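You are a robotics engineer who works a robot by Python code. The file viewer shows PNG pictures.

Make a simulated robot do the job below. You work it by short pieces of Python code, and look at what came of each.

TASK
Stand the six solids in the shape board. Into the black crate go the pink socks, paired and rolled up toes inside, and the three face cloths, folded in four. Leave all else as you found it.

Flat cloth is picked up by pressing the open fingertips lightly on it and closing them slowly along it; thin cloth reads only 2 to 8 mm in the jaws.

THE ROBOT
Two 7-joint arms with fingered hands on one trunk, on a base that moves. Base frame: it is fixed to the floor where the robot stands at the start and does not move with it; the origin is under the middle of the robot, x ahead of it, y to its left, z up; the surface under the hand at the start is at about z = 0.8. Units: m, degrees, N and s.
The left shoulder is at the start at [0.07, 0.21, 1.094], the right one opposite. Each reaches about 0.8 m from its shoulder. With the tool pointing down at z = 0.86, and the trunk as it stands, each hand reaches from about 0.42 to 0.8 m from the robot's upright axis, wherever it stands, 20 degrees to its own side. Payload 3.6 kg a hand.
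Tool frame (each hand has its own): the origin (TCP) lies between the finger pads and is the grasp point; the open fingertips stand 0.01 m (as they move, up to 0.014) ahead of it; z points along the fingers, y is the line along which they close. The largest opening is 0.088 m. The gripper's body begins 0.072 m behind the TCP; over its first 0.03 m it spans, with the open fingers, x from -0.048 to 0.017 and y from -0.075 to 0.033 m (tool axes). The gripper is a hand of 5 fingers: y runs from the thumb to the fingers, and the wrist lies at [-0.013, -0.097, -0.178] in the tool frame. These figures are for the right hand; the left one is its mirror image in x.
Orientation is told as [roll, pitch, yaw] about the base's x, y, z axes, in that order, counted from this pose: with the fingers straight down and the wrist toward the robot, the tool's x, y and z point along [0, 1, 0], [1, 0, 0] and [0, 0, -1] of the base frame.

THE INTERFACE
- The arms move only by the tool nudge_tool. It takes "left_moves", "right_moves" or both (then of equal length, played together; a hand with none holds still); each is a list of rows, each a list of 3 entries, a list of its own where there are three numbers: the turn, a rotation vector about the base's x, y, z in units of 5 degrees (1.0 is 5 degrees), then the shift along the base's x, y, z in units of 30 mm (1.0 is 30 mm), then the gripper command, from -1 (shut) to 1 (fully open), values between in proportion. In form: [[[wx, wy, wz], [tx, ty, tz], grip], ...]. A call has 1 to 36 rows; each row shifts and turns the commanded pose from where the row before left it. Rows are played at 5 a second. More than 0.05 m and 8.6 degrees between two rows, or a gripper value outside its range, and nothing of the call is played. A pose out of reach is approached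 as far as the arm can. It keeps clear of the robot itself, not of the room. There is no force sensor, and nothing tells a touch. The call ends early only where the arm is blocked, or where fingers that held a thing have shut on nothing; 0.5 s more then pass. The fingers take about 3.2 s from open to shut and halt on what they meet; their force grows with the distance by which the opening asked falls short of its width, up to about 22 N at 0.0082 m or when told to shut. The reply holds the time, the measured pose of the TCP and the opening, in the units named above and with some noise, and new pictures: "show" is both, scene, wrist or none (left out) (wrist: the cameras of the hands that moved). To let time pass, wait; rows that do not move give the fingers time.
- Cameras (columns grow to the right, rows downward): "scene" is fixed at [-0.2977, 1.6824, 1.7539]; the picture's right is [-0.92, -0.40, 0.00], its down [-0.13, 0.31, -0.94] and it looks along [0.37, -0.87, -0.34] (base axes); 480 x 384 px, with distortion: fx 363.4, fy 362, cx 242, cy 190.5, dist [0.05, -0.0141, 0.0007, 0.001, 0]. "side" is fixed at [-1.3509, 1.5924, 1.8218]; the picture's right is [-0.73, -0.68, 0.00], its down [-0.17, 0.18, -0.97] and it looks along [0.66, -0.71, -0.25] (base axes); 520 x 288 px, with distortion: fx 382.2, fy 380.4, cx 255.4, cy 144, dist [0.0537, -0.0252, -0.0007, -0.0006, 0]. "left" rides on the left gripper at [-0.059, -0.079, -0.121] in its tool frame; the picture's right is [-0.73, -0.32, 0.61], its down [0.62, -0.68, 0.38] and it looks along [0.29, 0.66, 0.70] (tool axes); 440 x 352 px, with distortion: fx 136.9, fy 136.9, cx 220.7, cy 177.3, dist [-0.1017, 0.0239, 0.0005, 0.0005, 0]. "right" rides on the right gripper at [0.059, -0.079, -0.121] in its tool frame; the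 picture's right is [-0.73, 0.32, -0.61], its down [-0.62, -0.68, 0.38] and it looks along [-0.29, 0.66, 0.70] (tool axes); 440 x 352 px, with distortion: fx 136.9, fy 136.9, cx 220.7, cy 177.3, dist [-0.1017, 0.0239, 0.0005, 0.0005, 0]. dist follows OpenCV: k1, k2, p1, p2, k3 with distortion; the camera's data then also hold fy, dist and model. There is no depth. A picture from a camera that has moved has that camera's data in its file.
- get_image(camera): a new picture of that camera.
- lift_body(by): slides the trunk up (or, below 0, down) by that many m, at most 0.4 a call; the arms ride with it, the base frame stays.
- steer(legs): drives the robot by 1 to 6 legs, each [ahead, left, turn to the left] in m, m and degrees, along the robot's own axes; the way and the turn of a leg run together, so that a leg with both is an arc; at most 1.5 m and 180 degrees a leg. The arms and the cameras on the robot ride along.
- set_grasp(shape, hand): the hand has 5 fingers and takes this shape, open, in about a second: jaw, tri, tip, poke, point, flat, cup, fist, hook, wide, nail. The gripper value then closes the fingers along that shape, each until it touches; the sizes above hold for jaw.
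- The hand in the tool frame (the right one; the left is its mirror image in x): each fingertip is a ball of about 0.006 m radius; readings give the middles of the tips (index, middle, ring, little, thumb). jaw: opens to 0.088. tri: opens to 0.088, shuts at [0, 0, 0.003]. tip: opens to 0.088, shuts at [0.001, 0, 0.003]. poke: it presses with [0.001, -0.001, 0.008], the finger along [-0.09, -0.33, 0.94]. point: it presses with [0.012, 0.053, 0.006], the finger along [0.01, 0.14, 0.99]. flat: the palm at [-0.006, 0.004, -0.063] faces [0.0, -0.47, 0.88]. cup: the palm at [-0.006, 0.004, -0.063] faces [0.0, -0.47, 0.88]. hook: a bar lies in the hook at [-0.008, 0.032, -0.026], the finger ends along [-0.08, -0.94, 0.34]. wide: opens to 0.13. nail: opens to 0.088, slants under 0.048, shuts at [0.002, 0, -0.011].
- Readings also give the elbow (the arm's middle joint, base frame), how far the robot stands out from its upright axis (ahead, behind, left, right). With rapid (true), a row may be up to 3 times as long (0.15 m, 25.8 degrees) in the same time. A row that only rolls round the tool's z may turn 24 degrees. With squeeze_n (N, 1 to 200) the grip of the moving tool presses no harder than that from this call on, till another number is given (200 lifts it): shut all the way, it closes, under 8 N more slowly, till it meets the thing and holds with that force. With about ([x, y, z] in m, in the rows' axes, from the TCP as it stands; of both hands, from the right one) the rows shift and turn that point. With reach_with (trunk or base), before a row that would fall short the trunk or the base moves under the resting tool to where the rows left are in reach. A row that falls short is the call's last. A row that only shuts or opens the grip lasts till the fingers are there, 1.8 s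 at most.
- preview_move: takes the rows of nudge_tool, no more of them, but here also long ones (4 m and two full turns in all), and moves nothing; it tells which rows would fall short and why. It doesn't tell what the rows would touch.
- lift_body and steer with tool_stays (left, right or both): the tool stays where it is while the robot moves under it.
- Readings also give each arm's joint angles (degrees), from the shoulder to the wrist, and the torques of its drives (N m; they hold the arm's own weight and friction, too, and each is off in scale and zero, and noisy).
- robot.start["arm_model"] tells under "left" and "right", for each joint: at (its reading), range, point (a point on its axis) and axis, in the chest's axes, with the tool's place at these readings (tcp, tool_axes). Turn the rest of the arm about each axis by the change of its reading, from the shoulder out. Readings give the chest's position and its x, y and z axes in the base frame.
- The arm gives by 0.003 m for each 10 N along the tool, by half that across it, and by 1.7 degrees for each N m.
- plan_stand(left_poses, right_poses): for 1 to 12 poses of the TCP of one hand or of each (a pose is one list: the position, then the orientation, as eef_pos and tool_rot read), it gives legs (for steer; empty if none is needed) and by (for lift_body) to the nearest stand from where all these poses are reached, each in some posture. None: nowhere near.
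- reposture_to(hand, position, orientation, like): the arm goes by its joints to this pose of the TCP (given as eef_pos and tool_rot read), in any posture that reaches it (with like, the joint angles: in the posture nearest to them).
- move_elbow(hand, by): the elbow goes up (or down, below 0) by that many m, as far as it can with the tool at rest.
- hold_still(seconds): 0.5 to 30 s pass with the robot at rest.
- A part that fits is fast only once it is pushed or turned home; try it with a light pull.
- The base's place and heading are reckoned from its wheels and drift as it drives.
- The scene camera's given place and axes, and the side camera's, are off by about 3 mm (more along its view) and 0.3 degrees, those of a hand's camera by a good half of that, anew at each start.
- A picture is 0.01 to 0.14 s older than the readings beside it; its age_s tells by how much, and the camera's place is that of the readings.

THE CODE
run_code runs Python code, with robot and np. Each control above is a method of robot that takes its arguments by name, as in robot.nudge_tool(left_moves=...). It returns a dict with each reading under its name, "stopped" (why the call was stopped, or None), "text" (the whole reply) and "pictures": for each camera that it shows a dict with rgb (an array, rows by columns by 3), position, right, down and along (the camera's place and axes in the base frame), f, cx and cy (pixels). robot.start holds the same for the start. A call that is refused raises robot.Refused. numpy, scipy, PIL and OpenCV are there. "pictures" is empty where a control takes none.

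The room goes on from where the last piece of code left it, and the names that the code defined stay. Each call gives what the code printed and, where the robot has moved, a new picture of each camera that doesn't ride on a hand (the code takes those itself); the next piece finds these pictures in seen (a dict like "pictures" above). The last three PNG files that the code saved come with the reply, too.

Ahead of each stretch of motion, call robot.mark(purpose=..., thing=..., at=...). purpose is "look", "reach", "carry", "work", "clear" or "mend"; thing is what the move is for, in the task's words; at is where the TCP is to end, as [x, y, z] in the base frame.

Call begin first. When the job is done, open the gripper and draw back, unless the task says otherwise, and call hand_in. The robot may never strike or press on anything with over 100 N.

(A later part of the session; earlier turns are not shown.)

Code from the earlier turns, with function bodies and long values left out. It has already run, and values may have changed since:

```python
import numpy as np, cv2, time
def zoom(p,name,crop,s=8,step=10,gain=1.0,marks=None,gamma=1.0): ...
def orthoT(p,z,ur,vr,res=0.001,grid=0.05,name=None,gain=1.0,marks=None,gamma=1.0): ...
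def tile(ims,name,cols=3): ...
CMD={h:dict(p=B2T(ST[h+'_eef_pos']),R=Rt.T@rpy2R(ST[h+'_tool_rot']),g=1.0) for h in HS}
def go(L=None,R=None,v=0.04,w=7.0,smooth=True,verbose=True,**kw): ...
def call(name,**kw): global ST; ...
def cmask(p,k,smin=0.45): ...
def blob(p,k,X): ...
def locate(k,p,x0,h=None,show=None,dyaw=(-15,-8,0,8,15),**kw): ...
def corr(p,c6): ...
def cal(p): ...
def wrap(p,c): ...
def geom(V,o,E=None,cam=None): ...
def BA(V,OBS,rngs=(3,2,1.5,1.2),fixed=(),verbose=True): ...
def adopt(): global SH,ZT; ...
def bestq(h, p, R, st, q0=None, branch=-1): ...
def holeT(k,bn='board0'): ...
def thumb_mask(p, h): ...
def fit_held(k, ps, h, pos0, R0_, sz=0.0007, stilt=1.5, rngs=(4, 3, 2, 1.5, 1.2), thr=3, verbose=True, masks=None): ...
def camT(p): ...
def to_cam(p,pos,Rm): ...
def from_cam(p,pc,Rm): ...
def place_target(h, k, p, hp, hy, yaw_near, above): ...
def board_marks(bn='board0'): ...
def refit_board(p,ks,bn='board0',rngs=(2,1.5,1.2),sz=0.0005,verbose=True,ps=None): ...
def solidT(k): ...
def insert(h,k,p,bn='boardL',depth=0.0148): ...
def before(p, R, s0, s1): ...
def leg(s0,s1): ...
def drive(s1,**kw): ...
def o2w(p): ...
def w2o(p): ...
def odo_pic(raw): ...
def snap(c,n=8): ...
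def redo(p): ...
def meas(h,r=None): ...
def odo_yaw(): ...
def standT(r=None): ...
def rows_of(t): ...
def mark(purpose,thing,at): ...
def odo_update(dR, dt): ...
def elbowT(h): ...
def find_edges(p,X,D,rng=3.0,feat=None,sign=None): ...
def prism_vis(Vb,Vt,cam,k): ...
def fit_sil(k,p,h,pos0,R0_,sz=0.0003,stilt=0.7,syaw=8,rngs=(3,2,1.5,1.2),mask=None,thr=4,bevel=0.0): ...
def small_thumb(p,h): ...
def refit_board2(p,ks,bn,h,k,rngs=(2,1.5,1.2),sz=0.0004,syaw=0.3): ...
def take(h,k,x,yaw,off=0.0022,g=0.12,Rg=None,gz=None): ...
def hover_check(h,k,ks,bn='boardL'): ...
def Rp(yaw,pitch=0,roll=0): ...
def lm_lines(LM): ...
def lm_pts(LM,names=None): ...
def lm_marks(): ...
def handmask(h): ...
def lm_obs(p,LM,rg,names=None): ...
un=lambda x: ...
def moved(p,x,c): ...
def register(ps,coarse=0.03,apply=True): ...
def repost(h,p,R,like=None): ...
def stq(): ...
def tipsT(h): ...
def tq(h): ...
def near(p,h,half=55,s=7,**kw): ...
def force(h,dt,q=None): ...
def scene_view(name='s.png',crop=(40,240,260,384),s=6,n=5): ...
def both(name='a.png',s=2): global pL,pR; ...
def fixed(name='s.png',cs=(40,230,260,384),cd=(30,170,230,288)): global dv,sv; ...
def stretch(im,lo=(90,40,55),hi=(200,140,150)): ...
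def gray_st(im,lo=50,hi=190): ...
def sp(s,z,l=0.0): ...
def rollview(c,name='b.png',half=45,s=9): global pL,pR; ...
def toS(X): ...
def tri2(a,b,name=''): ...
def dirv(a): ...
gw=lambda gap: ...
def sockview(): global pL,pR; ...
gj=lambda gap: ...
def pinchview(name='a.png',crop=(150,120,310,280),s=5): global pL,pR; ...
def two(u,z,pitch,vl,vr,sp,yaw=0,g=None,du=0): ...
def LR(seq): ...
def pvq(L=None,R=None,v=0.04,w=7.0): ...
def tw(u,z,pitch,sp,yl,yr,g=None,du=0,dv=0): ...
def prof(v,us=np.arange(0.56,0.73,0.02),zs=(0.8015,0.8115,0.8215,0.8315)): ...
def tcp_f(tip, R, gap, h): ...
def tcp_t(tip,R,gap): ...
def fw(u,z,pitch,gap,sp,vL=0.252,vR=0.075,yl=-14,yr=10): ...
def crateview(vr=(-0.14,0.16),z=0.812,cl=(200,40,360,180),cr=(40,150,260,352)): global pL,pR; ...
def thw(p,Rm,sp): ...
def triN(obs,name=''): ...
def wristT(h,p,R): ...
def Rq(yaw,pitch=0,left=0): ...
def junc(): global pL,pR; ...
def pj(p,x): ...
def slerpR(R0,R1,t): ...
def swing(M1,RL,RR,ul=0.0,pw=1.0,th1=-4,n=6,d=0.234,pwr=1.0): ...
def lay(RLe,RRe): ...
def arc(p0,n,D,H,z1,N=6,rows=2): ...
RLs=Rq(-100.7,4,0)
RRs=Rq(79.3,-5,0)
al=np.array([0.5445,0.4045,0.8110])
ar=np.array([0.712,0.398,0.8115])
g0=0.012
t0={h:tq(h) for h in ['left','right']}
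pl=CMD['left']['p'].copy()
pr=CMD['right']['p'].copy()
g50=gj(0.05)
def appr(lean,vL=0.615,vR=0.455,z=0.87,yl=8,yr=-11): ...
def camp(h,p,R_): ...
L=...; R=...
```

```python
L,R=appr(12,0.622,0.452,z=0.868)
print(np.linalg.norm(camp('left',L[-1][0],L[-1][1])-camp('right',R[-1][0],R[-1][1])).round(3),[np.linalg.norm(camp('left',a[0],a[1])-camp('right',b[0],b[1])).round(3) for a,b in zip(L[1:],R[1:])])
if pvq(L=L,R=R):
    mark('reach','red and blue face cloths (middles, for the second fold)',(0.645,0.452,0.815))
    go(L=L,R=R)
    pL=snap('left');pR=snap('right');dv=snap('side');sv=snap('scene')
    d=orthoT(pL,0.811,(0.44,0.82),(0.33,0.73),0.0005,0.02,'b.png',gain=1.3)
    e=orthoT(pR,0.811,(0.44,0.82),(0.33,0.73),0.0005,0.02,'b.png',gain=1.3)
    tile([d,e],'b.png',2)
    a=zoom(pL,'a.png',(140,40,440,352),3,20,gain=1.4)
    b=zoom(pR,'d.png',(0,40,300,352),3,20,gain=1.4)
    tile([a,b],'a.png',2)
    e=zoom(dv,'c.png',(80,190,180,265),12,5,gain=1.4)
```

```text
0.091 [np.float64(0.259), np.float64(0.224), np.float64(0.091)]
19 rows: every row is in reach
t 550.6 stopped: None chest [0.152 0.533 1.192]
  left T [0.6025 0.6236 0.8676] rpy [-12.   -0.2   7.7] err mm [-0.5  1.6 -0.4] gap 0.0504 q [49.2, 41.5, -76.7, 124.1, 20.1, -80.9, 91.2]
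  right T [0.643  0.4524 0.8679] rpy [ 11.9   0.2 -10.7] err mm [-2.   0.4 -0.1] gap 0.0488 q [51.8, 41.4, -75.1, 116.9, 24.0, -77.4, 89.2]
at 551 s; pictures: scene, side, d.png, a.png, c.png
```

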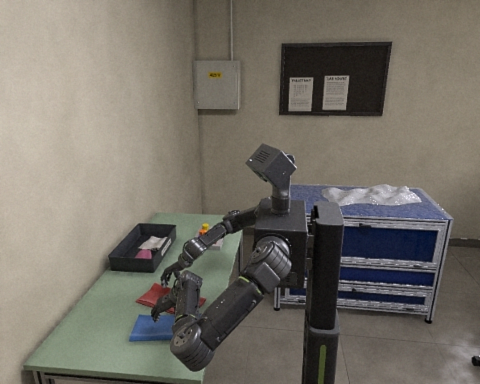

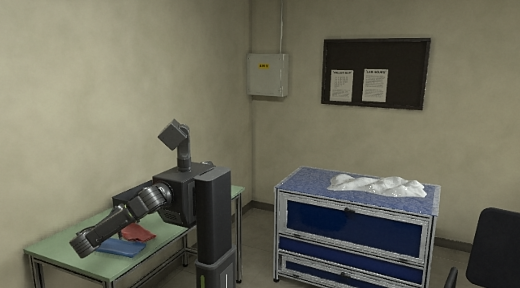

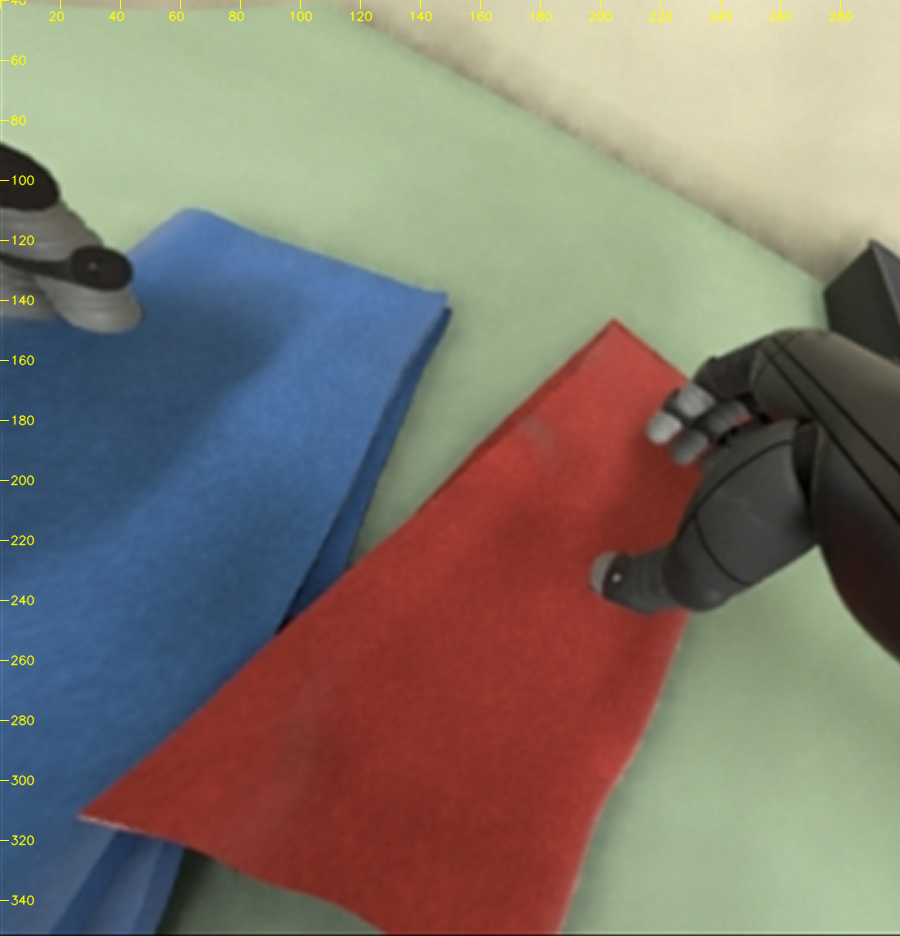

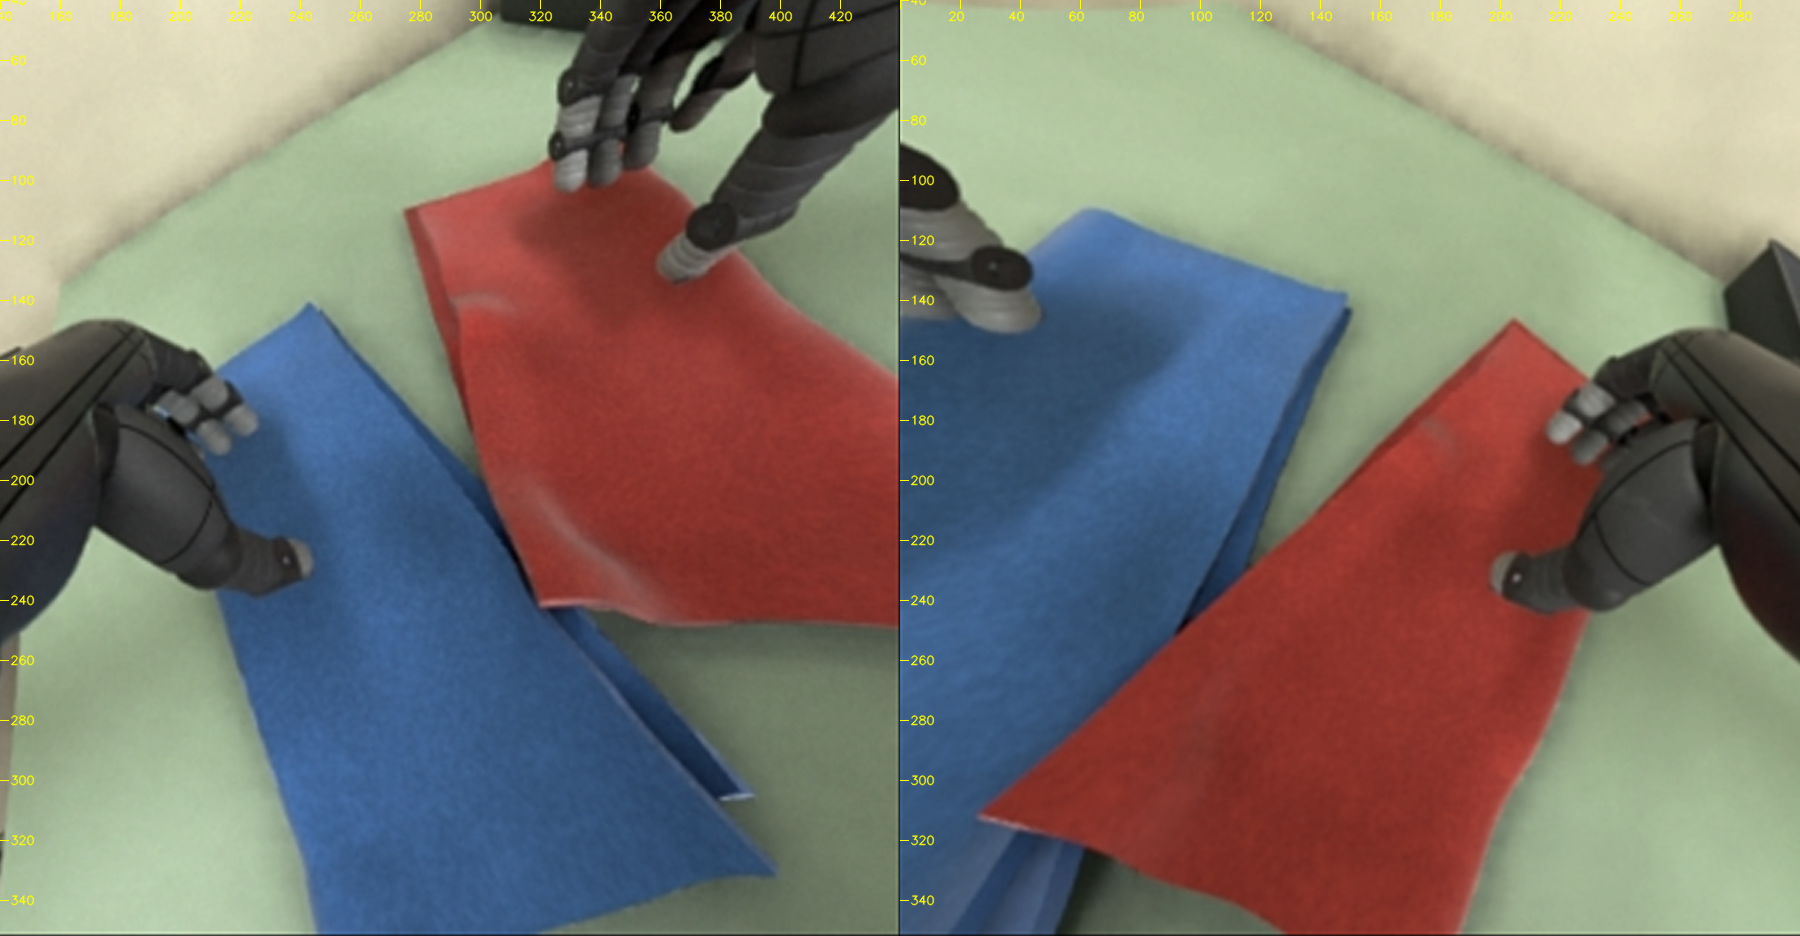

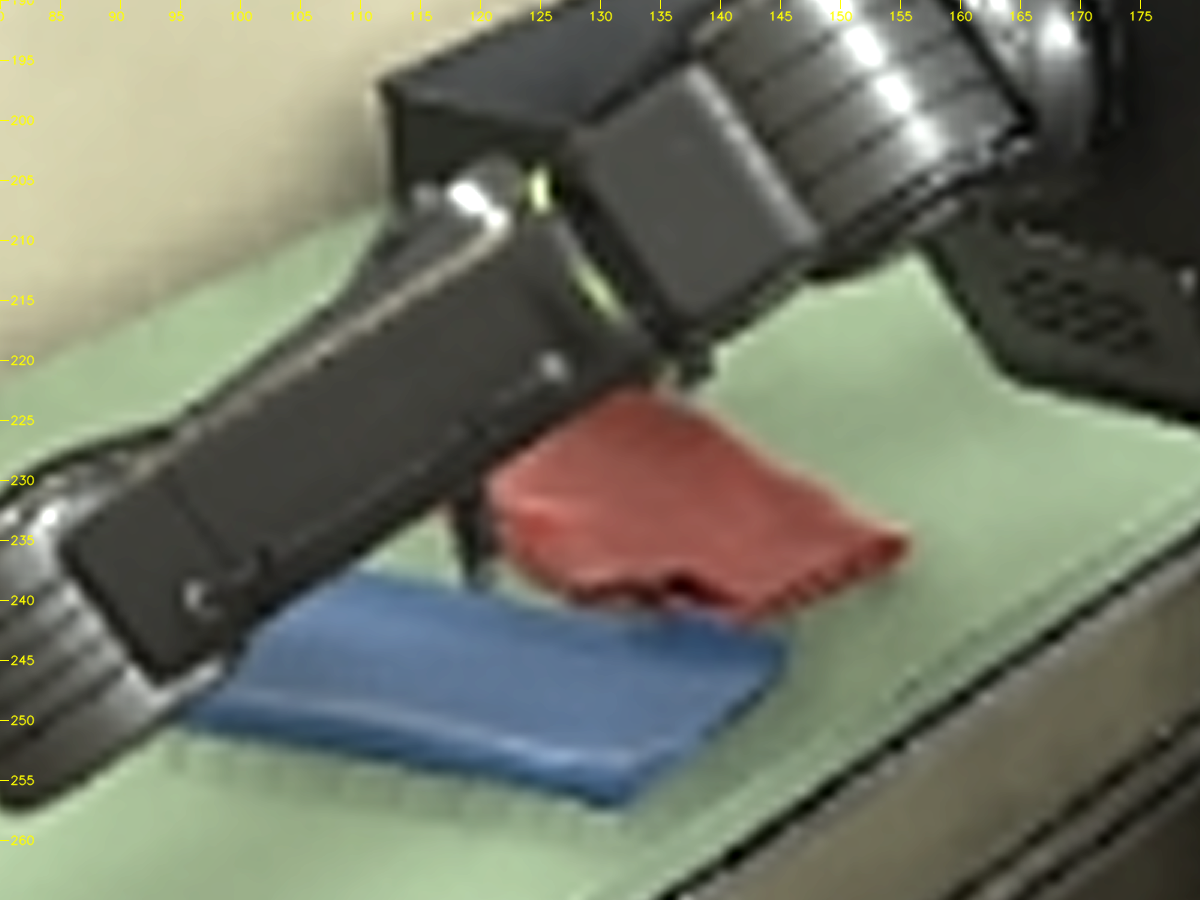

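```python
bT=triN([(pL,(243.3,140.7)),(pR,(149,137.5))],'blue far top')
bQ=triN([(pL,(247,143.5)),(pR,(151,143.5))],'blue far bottom')
rC=triN([(pL,(274.5,110)),(pR,(204.5,146))],'red far')
rA=triN([(pL,(320,242)),(pR,(26,312))],'red near top')
d=orthoT(pL,0.811,(0.44,0.82),(0.33,0.73),0.0005,0.02,'b.png',gain=1.3)
e=orthoT(pR,0.811,(0.44,0.82),(0.33,0.73),0.0005,0.02,'b.png',gain=1.3)
tile([d,e],'b.png',2)
c=orthoT(sv,0.811,(0.44,0.82),(0.33,0.73),0.0005,0.02,'c.png',gain=1.3)
d=orthoT(dv,0.811,(0.44,0.82),(0.33,0.73),0.0005,0.02,'c.png',gain=1.3)
tile([c,d],'c.png',2)
```

```text
blue far top [0.7387 0.5704 0.8171] [[-0.1, -0.1], [-0.0, 0.1]]
blue far bottom [0.7385 0.566  0.8058] [[0.0, 0.0], [0.0, -0.0]]
red far [0.7919 0.4787 0.807 ] [[0.1, 0.1], [0.0, -0.1]]
red near top [0.5365 0.5524 0.8368] [[0.3, 0.2], [0.3, -0.6]]
at 551 s; pictures: b.png, c.png
```

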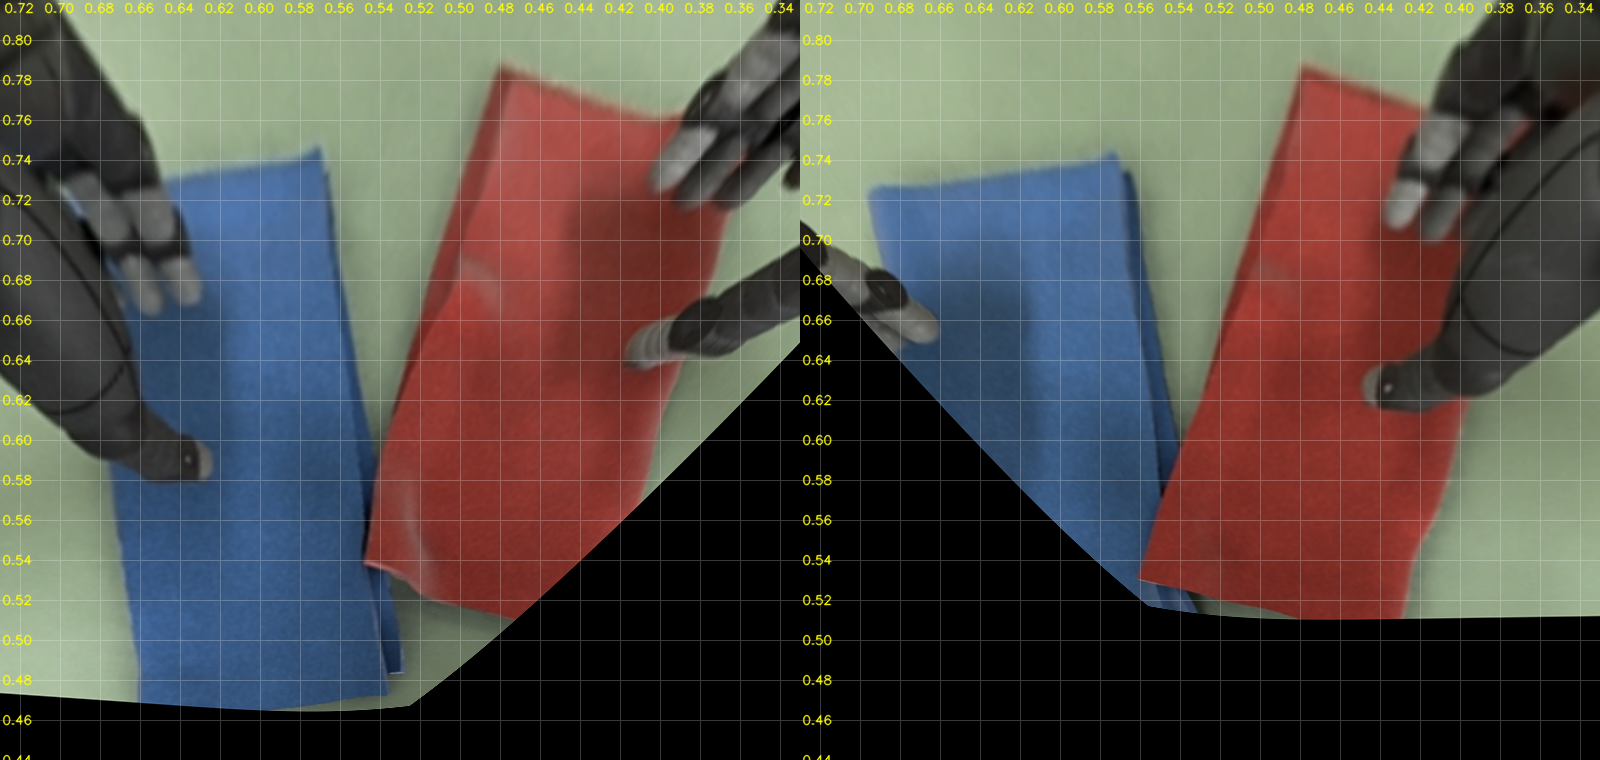

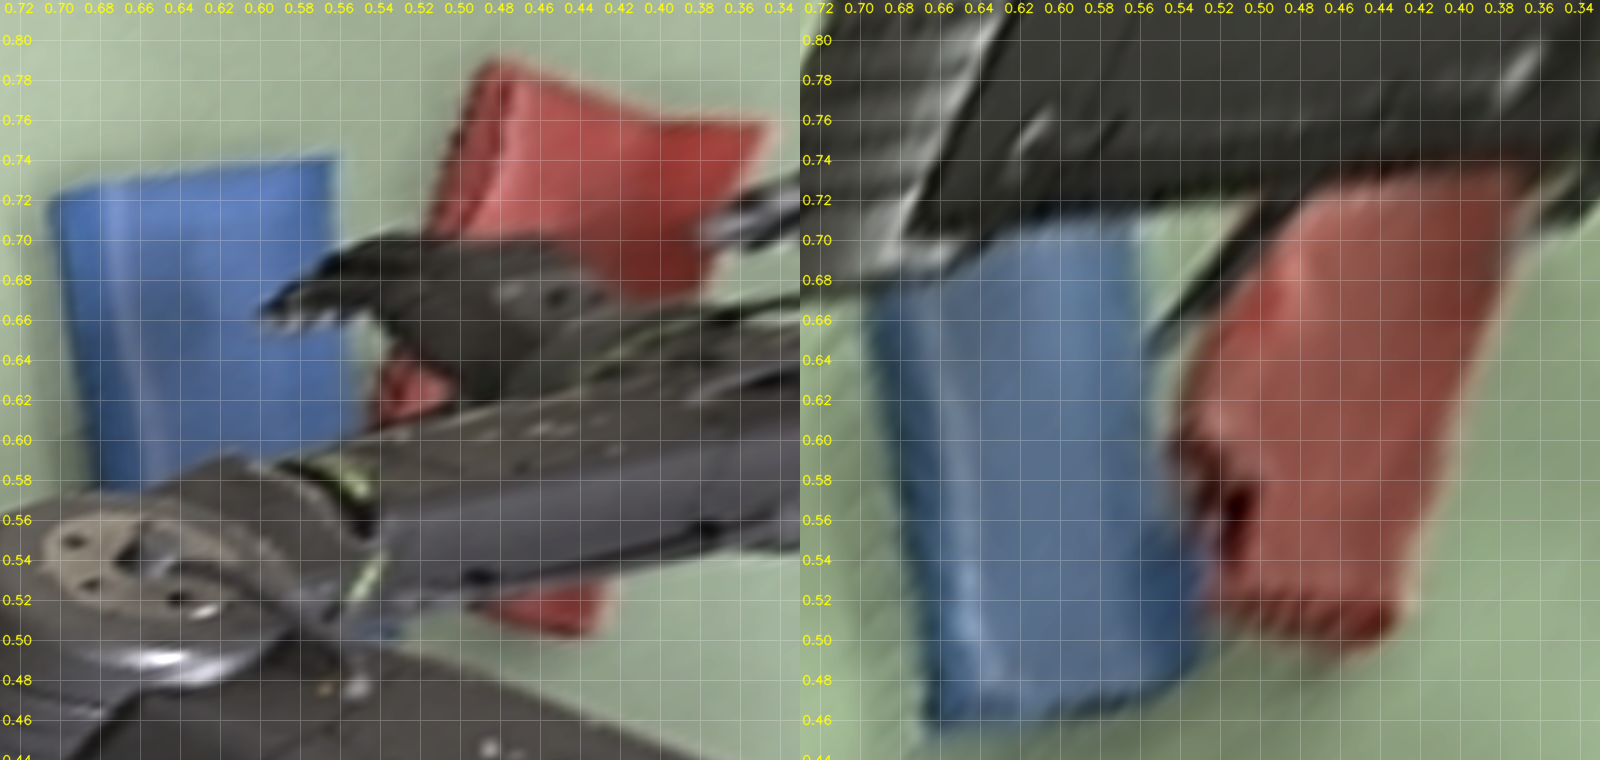

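```python
g48=gj(0.048)
RLp=Rq(7.5,-1.5,10); RRp=Rq(-16,-1.5,-10)
ppl=np.array([0.5985,0.619,0.8150]); ppr=np.array([0.6420,0.4485,0.8150])
print('cam dist',np.linalg.norm(camp('left',ppl,RLp)-camp('right',ppr,RRp)))
for h,p,R_ in [('left',ppl,RLp),('right',ppr,RRp)]:
    loc=(tipsT(h)-meas(h)[0])@meas(h)[1]
    print(h,(p+loc@R_.T).round(4))
Lp=[(ppl+[0,0,0.012],RLp,g48,2),(ppl,RLp,g48,2)]
Rp_=[(ppr+[0,0,0.012],RRp,g48,2),(ppr,RRp,g48,2)]
Ll=[(np.array([0.605,0.618,0.86]),Rq(6,-6,10),None,3),(np.array([0.64,0.613,0.925]),Rq(2,-14,10),None,4),(np.array([0.725,0.607,1.01]),Rq(0,-22,10),None,5)]
Rl=[(np.array([0.640,0.452,0.868]),Rq(-13,-6,-10),None,3),(np.array([0.655,0.463,0.965]),Rq(-4,-16,-10),None,4),(np.array([0.725,0.472,1.073]),Rq(0,-25,-10),None,5)]
print([np.linalg.norm(camp('left',a[0],a[1])-camp('right',b[0],b[1])).round(3) for a,b in zip(Ll,Rl)])
print(pvq(L=Lp+Ll,R=Rp_+Rl))
for st in [(0.21,0.03,0,1.19),(0.21,0.03,0,1.10),(0.19,0.03,0,1.10)]:
    ks=[('left',(0.79,0.09,1.01),Rq(0,-22,10)),('right',(0.79,-0.045,1.073),Rq(0,-25,-10)),('left',(0.91,0.09,0.85),Rq(0,-18,10)),('right',(0.972,-0.045,0.855),Rq(0,-25,-10))]
    print(st,[round(bestq(h,np.array(p),R_,st)[0]) for h,p,R_ in ks],[np.linalg.norm(wristT(h,np.array(p),R_)-np.array([st[0]+0.068,st[1]+(0.21 if h=='left' else -0.21),st[3]])).round(3) for h,p,R_ in ks])
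```

```text
cam dist 0.08254812931109004
left [[0.6299 0.6179 0.8124]
 [0.6284 0.6312 0.8099]
 [0.6281 0.6462 0.8119]
 [0.6271 0.6602 0.8197]
 [0.568  0.6147 0.8122]]
right [[0.6735 0.4452 0.8135]
 [0.6684 0.4318 0.8114]
 [0.6657 0.4187 0.8117]
 [0.6634 0.4037 0.819 ]
 [0.6107 0.4575 0.8125]]
[np.float64(0.075), np.float64(0.075), np.float64(0.083)]
16 rows: every row is in reach
True
(0.21, 0.03, 0, 1.19) [17, 17, 42, 31] [np.float64(0.377), np.float64(0.363), np.float64(0.538), np.float64(0.583)]
(0.21, 0.03, 0, 1.1) [25, 26, 36, 39] [np.float64(0.374), np.float64(0.373), np.float64(0.511), np.float64(0.556)]
(0.19, 0.03, 0, 1.1) [25, 25, 38, 34] [np.float64(0.393), np.float64(0.392), np.float64(0.53), np.float64(0.575)]
at 551 s; pictures: scene, side
```

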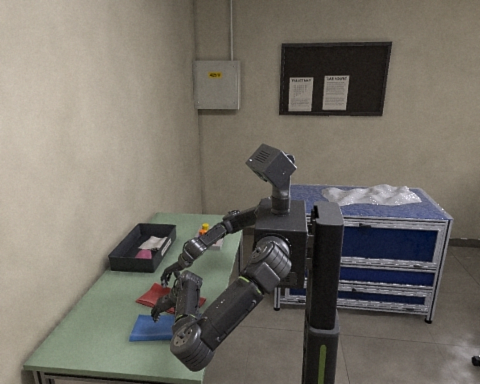

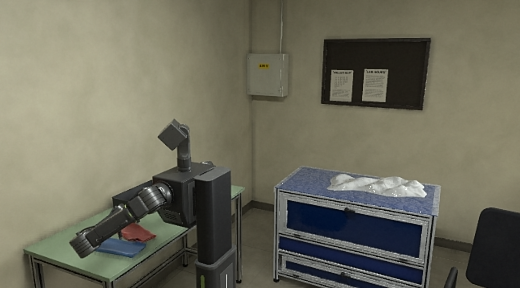

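```python
RLp=Rq(7.5,-2,7); RRp=Rq(-16,-2,-7)
ppl=np.array([0.5985,0.619,0.8143]); ppr=np.array([0.6425,0.4485,0.8143])
print('cam dist',np.linalg.norm(camp('left',ppl,RLp)-camp('right',ppr,RRp)))
go(L=[(ppl+[0,0,0.010],RLp,g48,3)],R=[(ppr+[0,0,0.010],RRp,g48,3)])
t0={h:tq(h) for h in ['left','right']}
go(L=[(ppl,RLp,g48,2)],R=[(ppr,RRp,g48,2)],smooth=False)
for h in ['left','right']: print(h,force(h,tq(h)-t0[h]),tipsT(h).round(4))
pL=snap('left',4);pR=snap('right',4)
a=zoom(pL,'a.png',(140,40,440,352),3,20,gain=1.4)
b=zoom(pR,'d.png',(0,40,300,352),3,20,gain=1.4)
tile([a,b],'a.png',2)
```

```text
cam dist 0.07351295077506288
t 552.1 stopped: None chest [0.153 0.533 1.192]
  left T [0.5984 0.6207 0.8245] rpy [-7.  -2.   7.3] err mm [-0.1  1.7  0.2] gap 0.0472 q [51.2, 38.3, -86.6, 119.1, 13.8, -80.8, 95.2]
  right T [0.6408 0.4495 0.8245] rpy [  7.1  -1.8 -16.1] err mm [-1.7  1.   0.2] gap 0.048 q [52.6, 37.4, -83.6, 111.8, 16.8, -80.9, 97.3]
t 553.1 stopped: None chest [0.152 0.533 1.192]
  left T [0.5982 0.621  0.8161] rpy [-7.1 -2.   7.3] err mm [-0.3  2.   1.8] gap 0.0472 q [50.3, 38.1, -86.9, 117.9, 12.7, -79.6, 95.4]
  right T [0.6404 0.4494 0.8156] rpy [  7.1  -1.9 -16. ] err mm [-2.1  0.9  1.3] gap 0.048 q [51.6, 37.0, -83.8, 110.6, 15.8, -79.8, 97.4]
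left [-0.2 -0.7  4.4] [[0.6278 0.6185 0.8135]
 [0.6266 0.6332 0.8125]
 [0.6255 0.6471 0.8138]
 [0.6245 0.6612 0.8231]
 [0.5684 0.6164 0.8122]]
right [-0.7 -0.3  5.6] [[0.6708 0.4467 0.8145]
 [0.6671 0.4327 0.8125]
 [0.6631 0.4184 0.8137]
 [0.6604 0.4058 0.8221]
 [0.6109 0.4588 0.8128]]
at 553 s; pictures: scene, side, d.png, a.png
```

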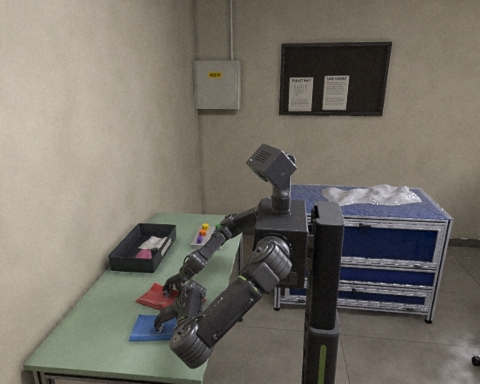

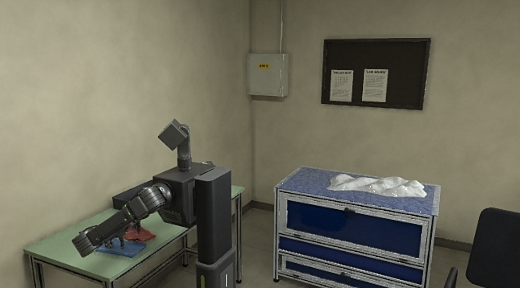

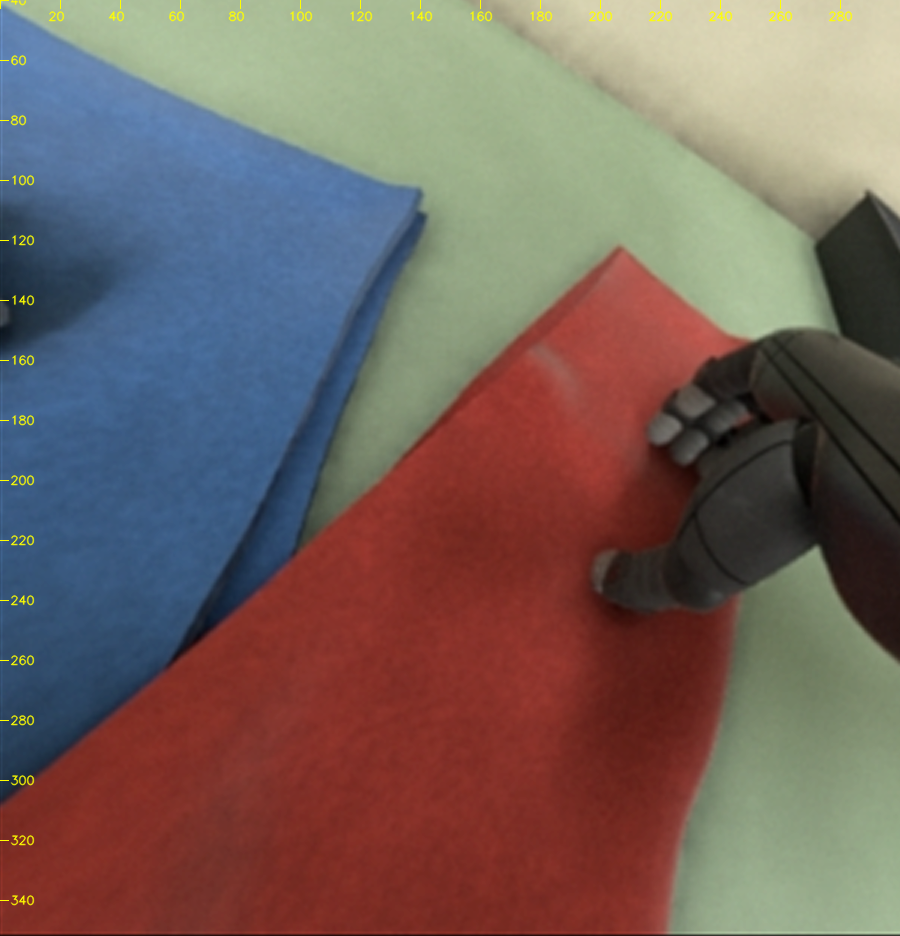

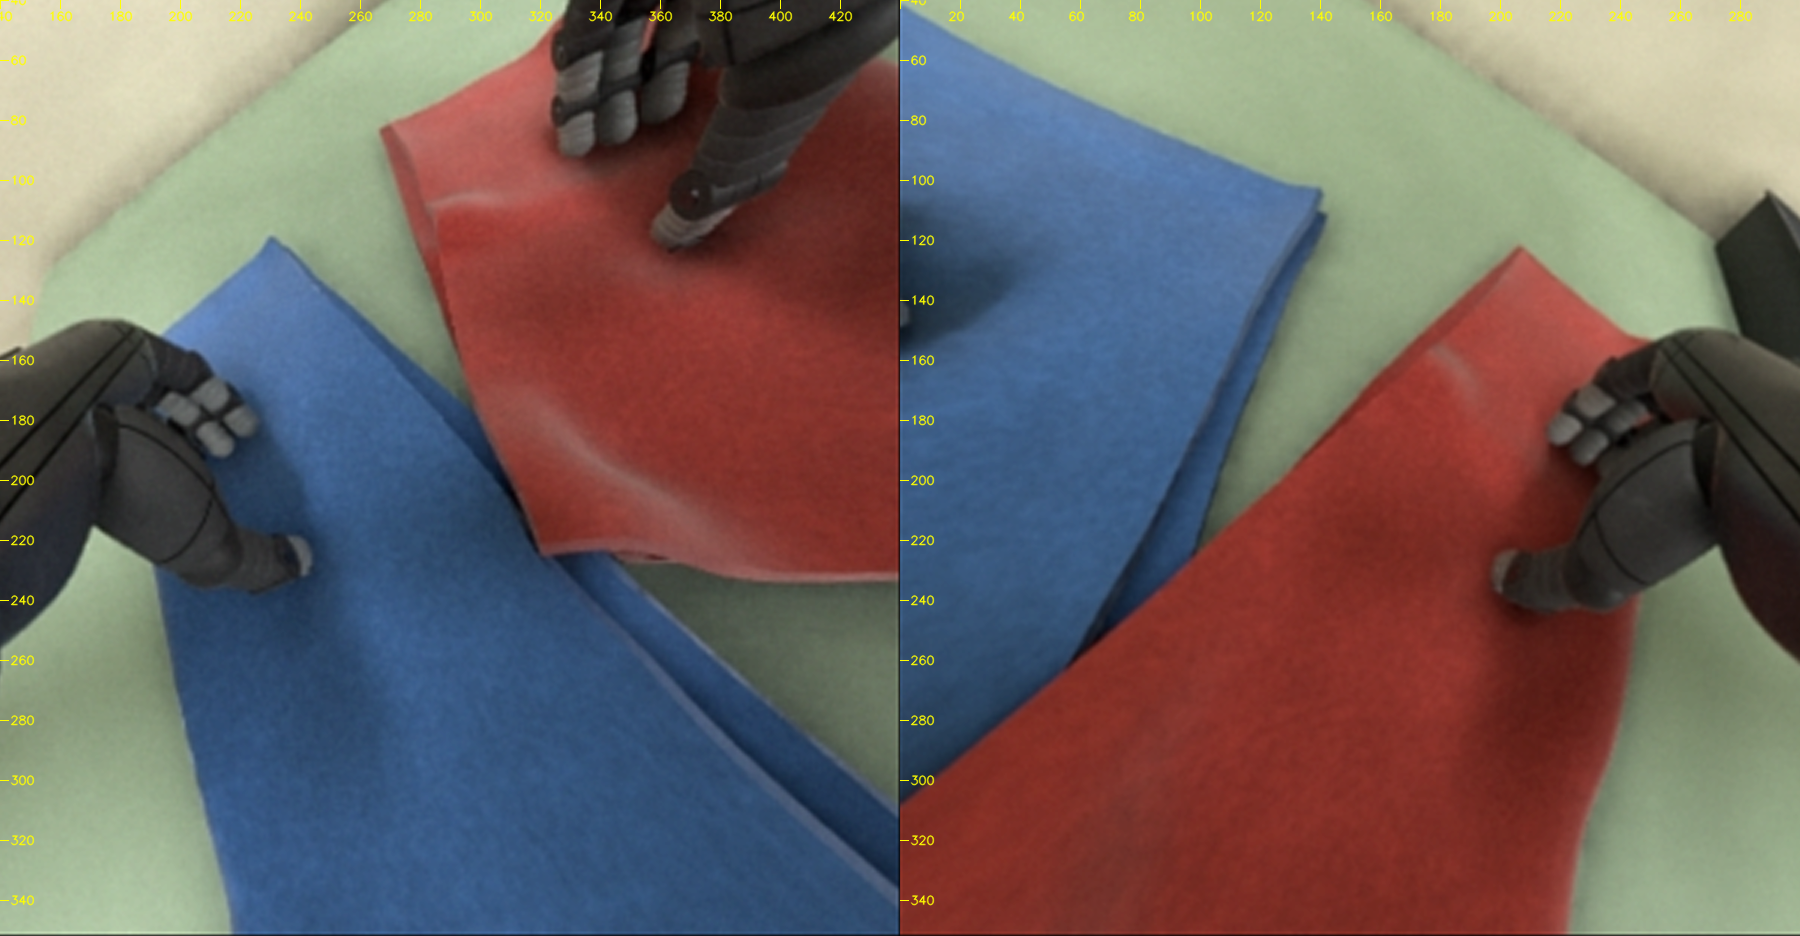

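```python
go(L=[(ppl,Rq(7.5,-3,7),-1,14),(None,None,-1,2)],R=[(ppr,Rq(-16,-3,-7),-1,14),(None,None,-1,2)],smooth=False)
for h in ['left','right']: print(h,force(h,tq(h)-t0[h]),tipsT(h).round(4))
pL=snap('left',4);pR=snap('right',4);dv=snap('side');sv=snap('scene')
a=zoom(pL,'a.png',(140,40,440,352),3,20,gain=1.4)
b=zoom(pR,'d.png',(0,40,300,352),3,20,gain=1.4)
tile([a,b],'a.png',2)
d=orthoT(pL,0.811,(0.44,0.82),(0.33,0.73),0.0005,0.02,'b.png',gain=1.3)
e=orthoT(pR,0.811,(0.44,0.82),(0.33,0.73),0.0005,0.02,'b.png',gain=1.3)
tile([d,e],'b.png',2)
e=zoom(dv,'c.png',(80,190,180,265),12,5,gain=1.4)
```

```text
t 557.0 stopped: None chest [0.152 0.533 1.192]
  left T [0.598  0.6204 0.8159] rpy [-7.1 -3.1  7.2] err mm [-0.5  1.4  1.6] gap 0.0092 q [49.9, 38.0, -87.2, 118.2, 11.1, -79.9, 95.8]
  right T [0.6407 0.4494 0.816 ] rpy [  6.9  -3.1 -15.8] err mm [-1.8  0.9  1.7] gap 0.01 q [51.5, 37.0, -84.2, 110.9, 14.1, -80.2, 97.8]
left [ 1.3 -0.1  3.8] [[0.611  0.6158 0.8143]
 [0.6094 0.6315 0.8124]
 [0.605  0.6443 0.8124]
 [0.6007 0.6578 0.8213]
 [0.5932 0.6185 0.8159]]
right [ 0.  -0.7  4.4] [[0.6539 0.4527 0.8142]
 [0.65   0.4376 0.8119]
 [0.6419 0.424  0.8124]
 [0.6383 0.4127 0.8224]
 [0.638  0.4521 0.8159]]
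at 557 s; pictures: scene, side, a.png, b.png, c.png
```

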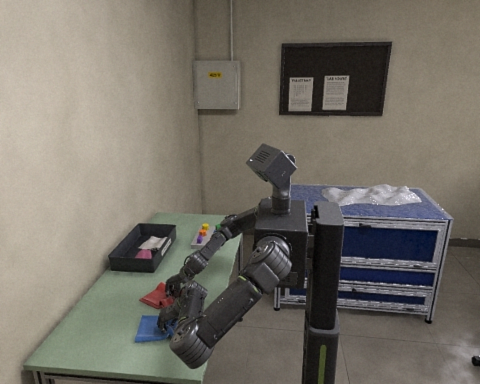

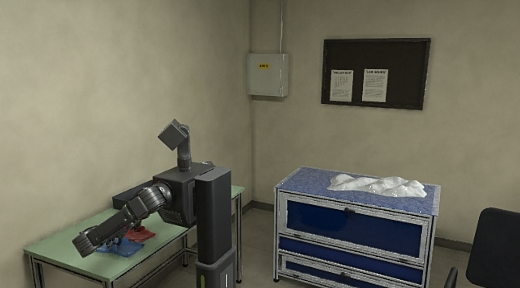

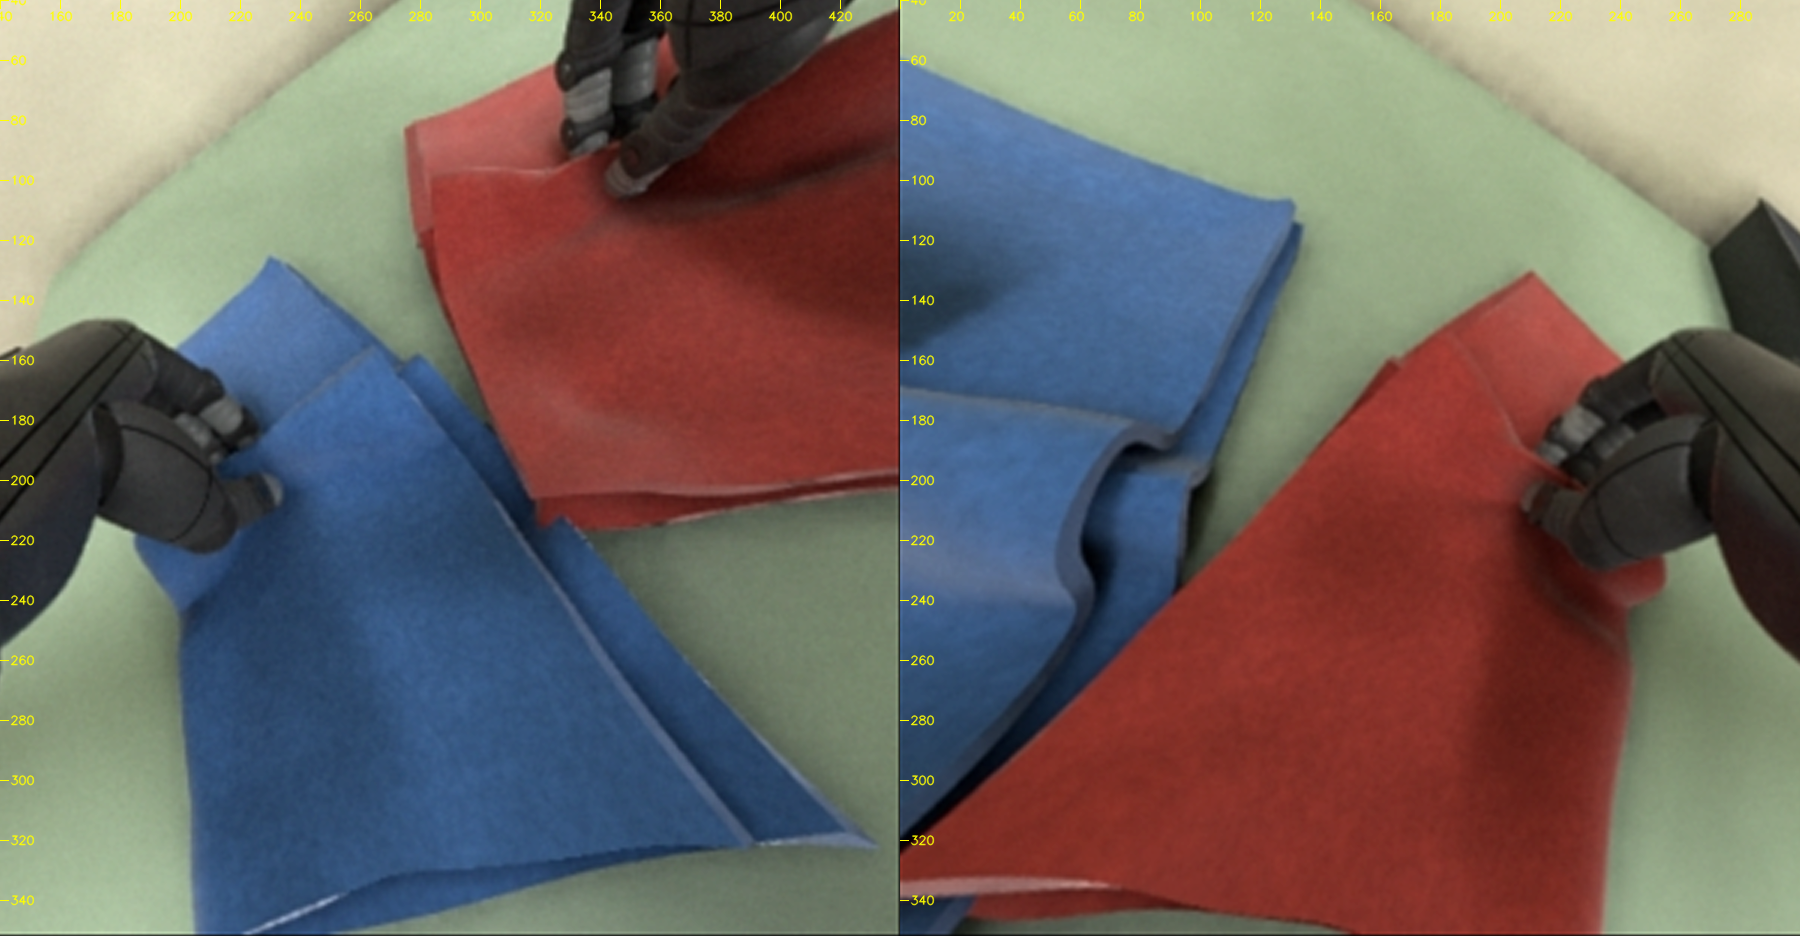

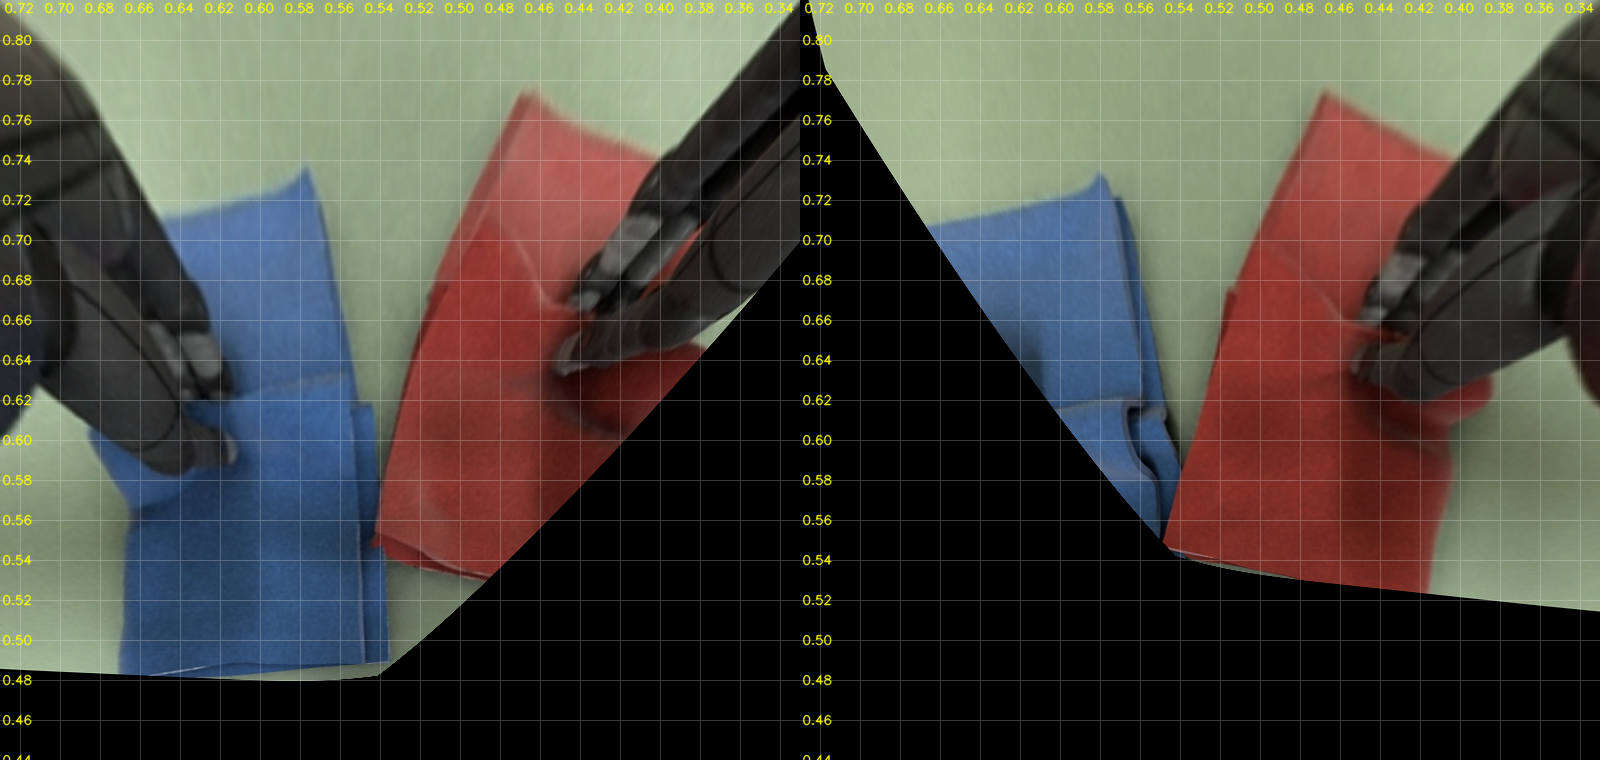

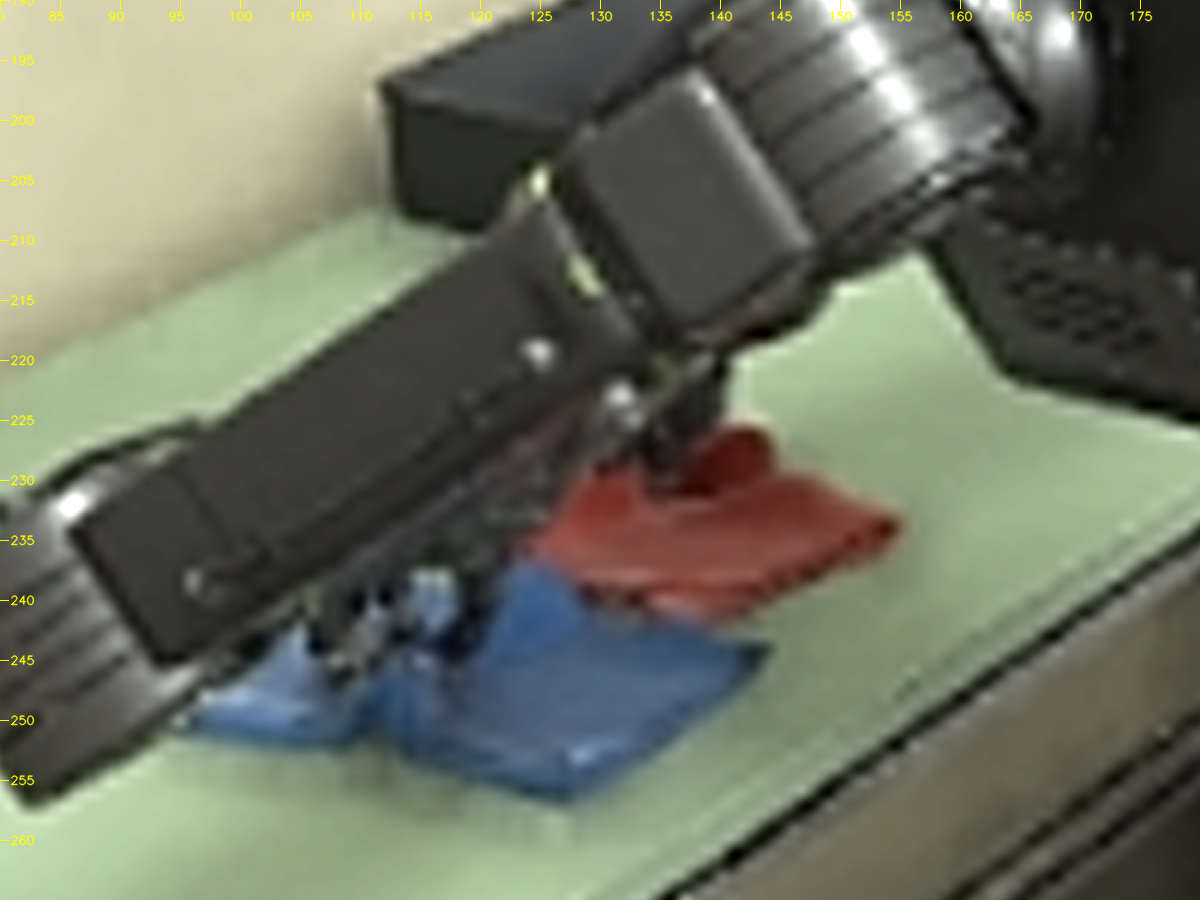

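```python
Ll=[(np.array([0.600,0.619,0.835]),Rq(7,-6,8),None,2),(np.array([0.607,0.618,0.868]),Rq(6,-9,10),None,2)]
Rl=[(np.array([0.642,0.449,0.838]),Rq(-15,-6,-8),None,2),(np.array([0.641,0.452,0.878]),Rq(-12,-9,-10),None,2)]
if pvq(L=Ll,R=Rl):
    mark('work','red and blue face cloths (second fold: lift them by their middles)',(0.725,0.472,1.073))
    go(L=Ll,R=Rl)
    pL=snap('left',4);pR=snap('right',4);dv=snap('side');sv=snap('scene')
    a=zoom(pL,'a.png',(140,40,440,352),3,20,gain=1.4)
    b=zoom(pR,'d.png',(0,40,300,352),3,20,gain=1.4)
    tile([a,b],'a.png',2)
    d=zoom(sv,'b.png',(110,255,220,355),9,10,gain=1.4)
    e=zoom(dv,'c.png',(80,190,180,265),12,5,gain=1.4)
```

```text
4 rows: every row is in reach
t 558.7 stopped: None chest [0.152 0.533 1.192]
  left T [0.606  0.6199 0.8682] rpy [-9.9 -9.   6.1] err mm [-1.   1.9  0.2] gap 0.0068 q [56.1, 41.0, -88.9, 125.5, 9.9, -81.3, 98.4]
  right T [0.6399 0.4524 0.8784] rpy [  9.9  -9.  -12. ] err mm [-1.1  0.4  0.4] gap 0.0084 q [60.0, 41.5, -88.3, 121.2, 14.2, -81.2, 100.4]
at 559 s; pictures: scene, side, a.png, b.png, c.png
```

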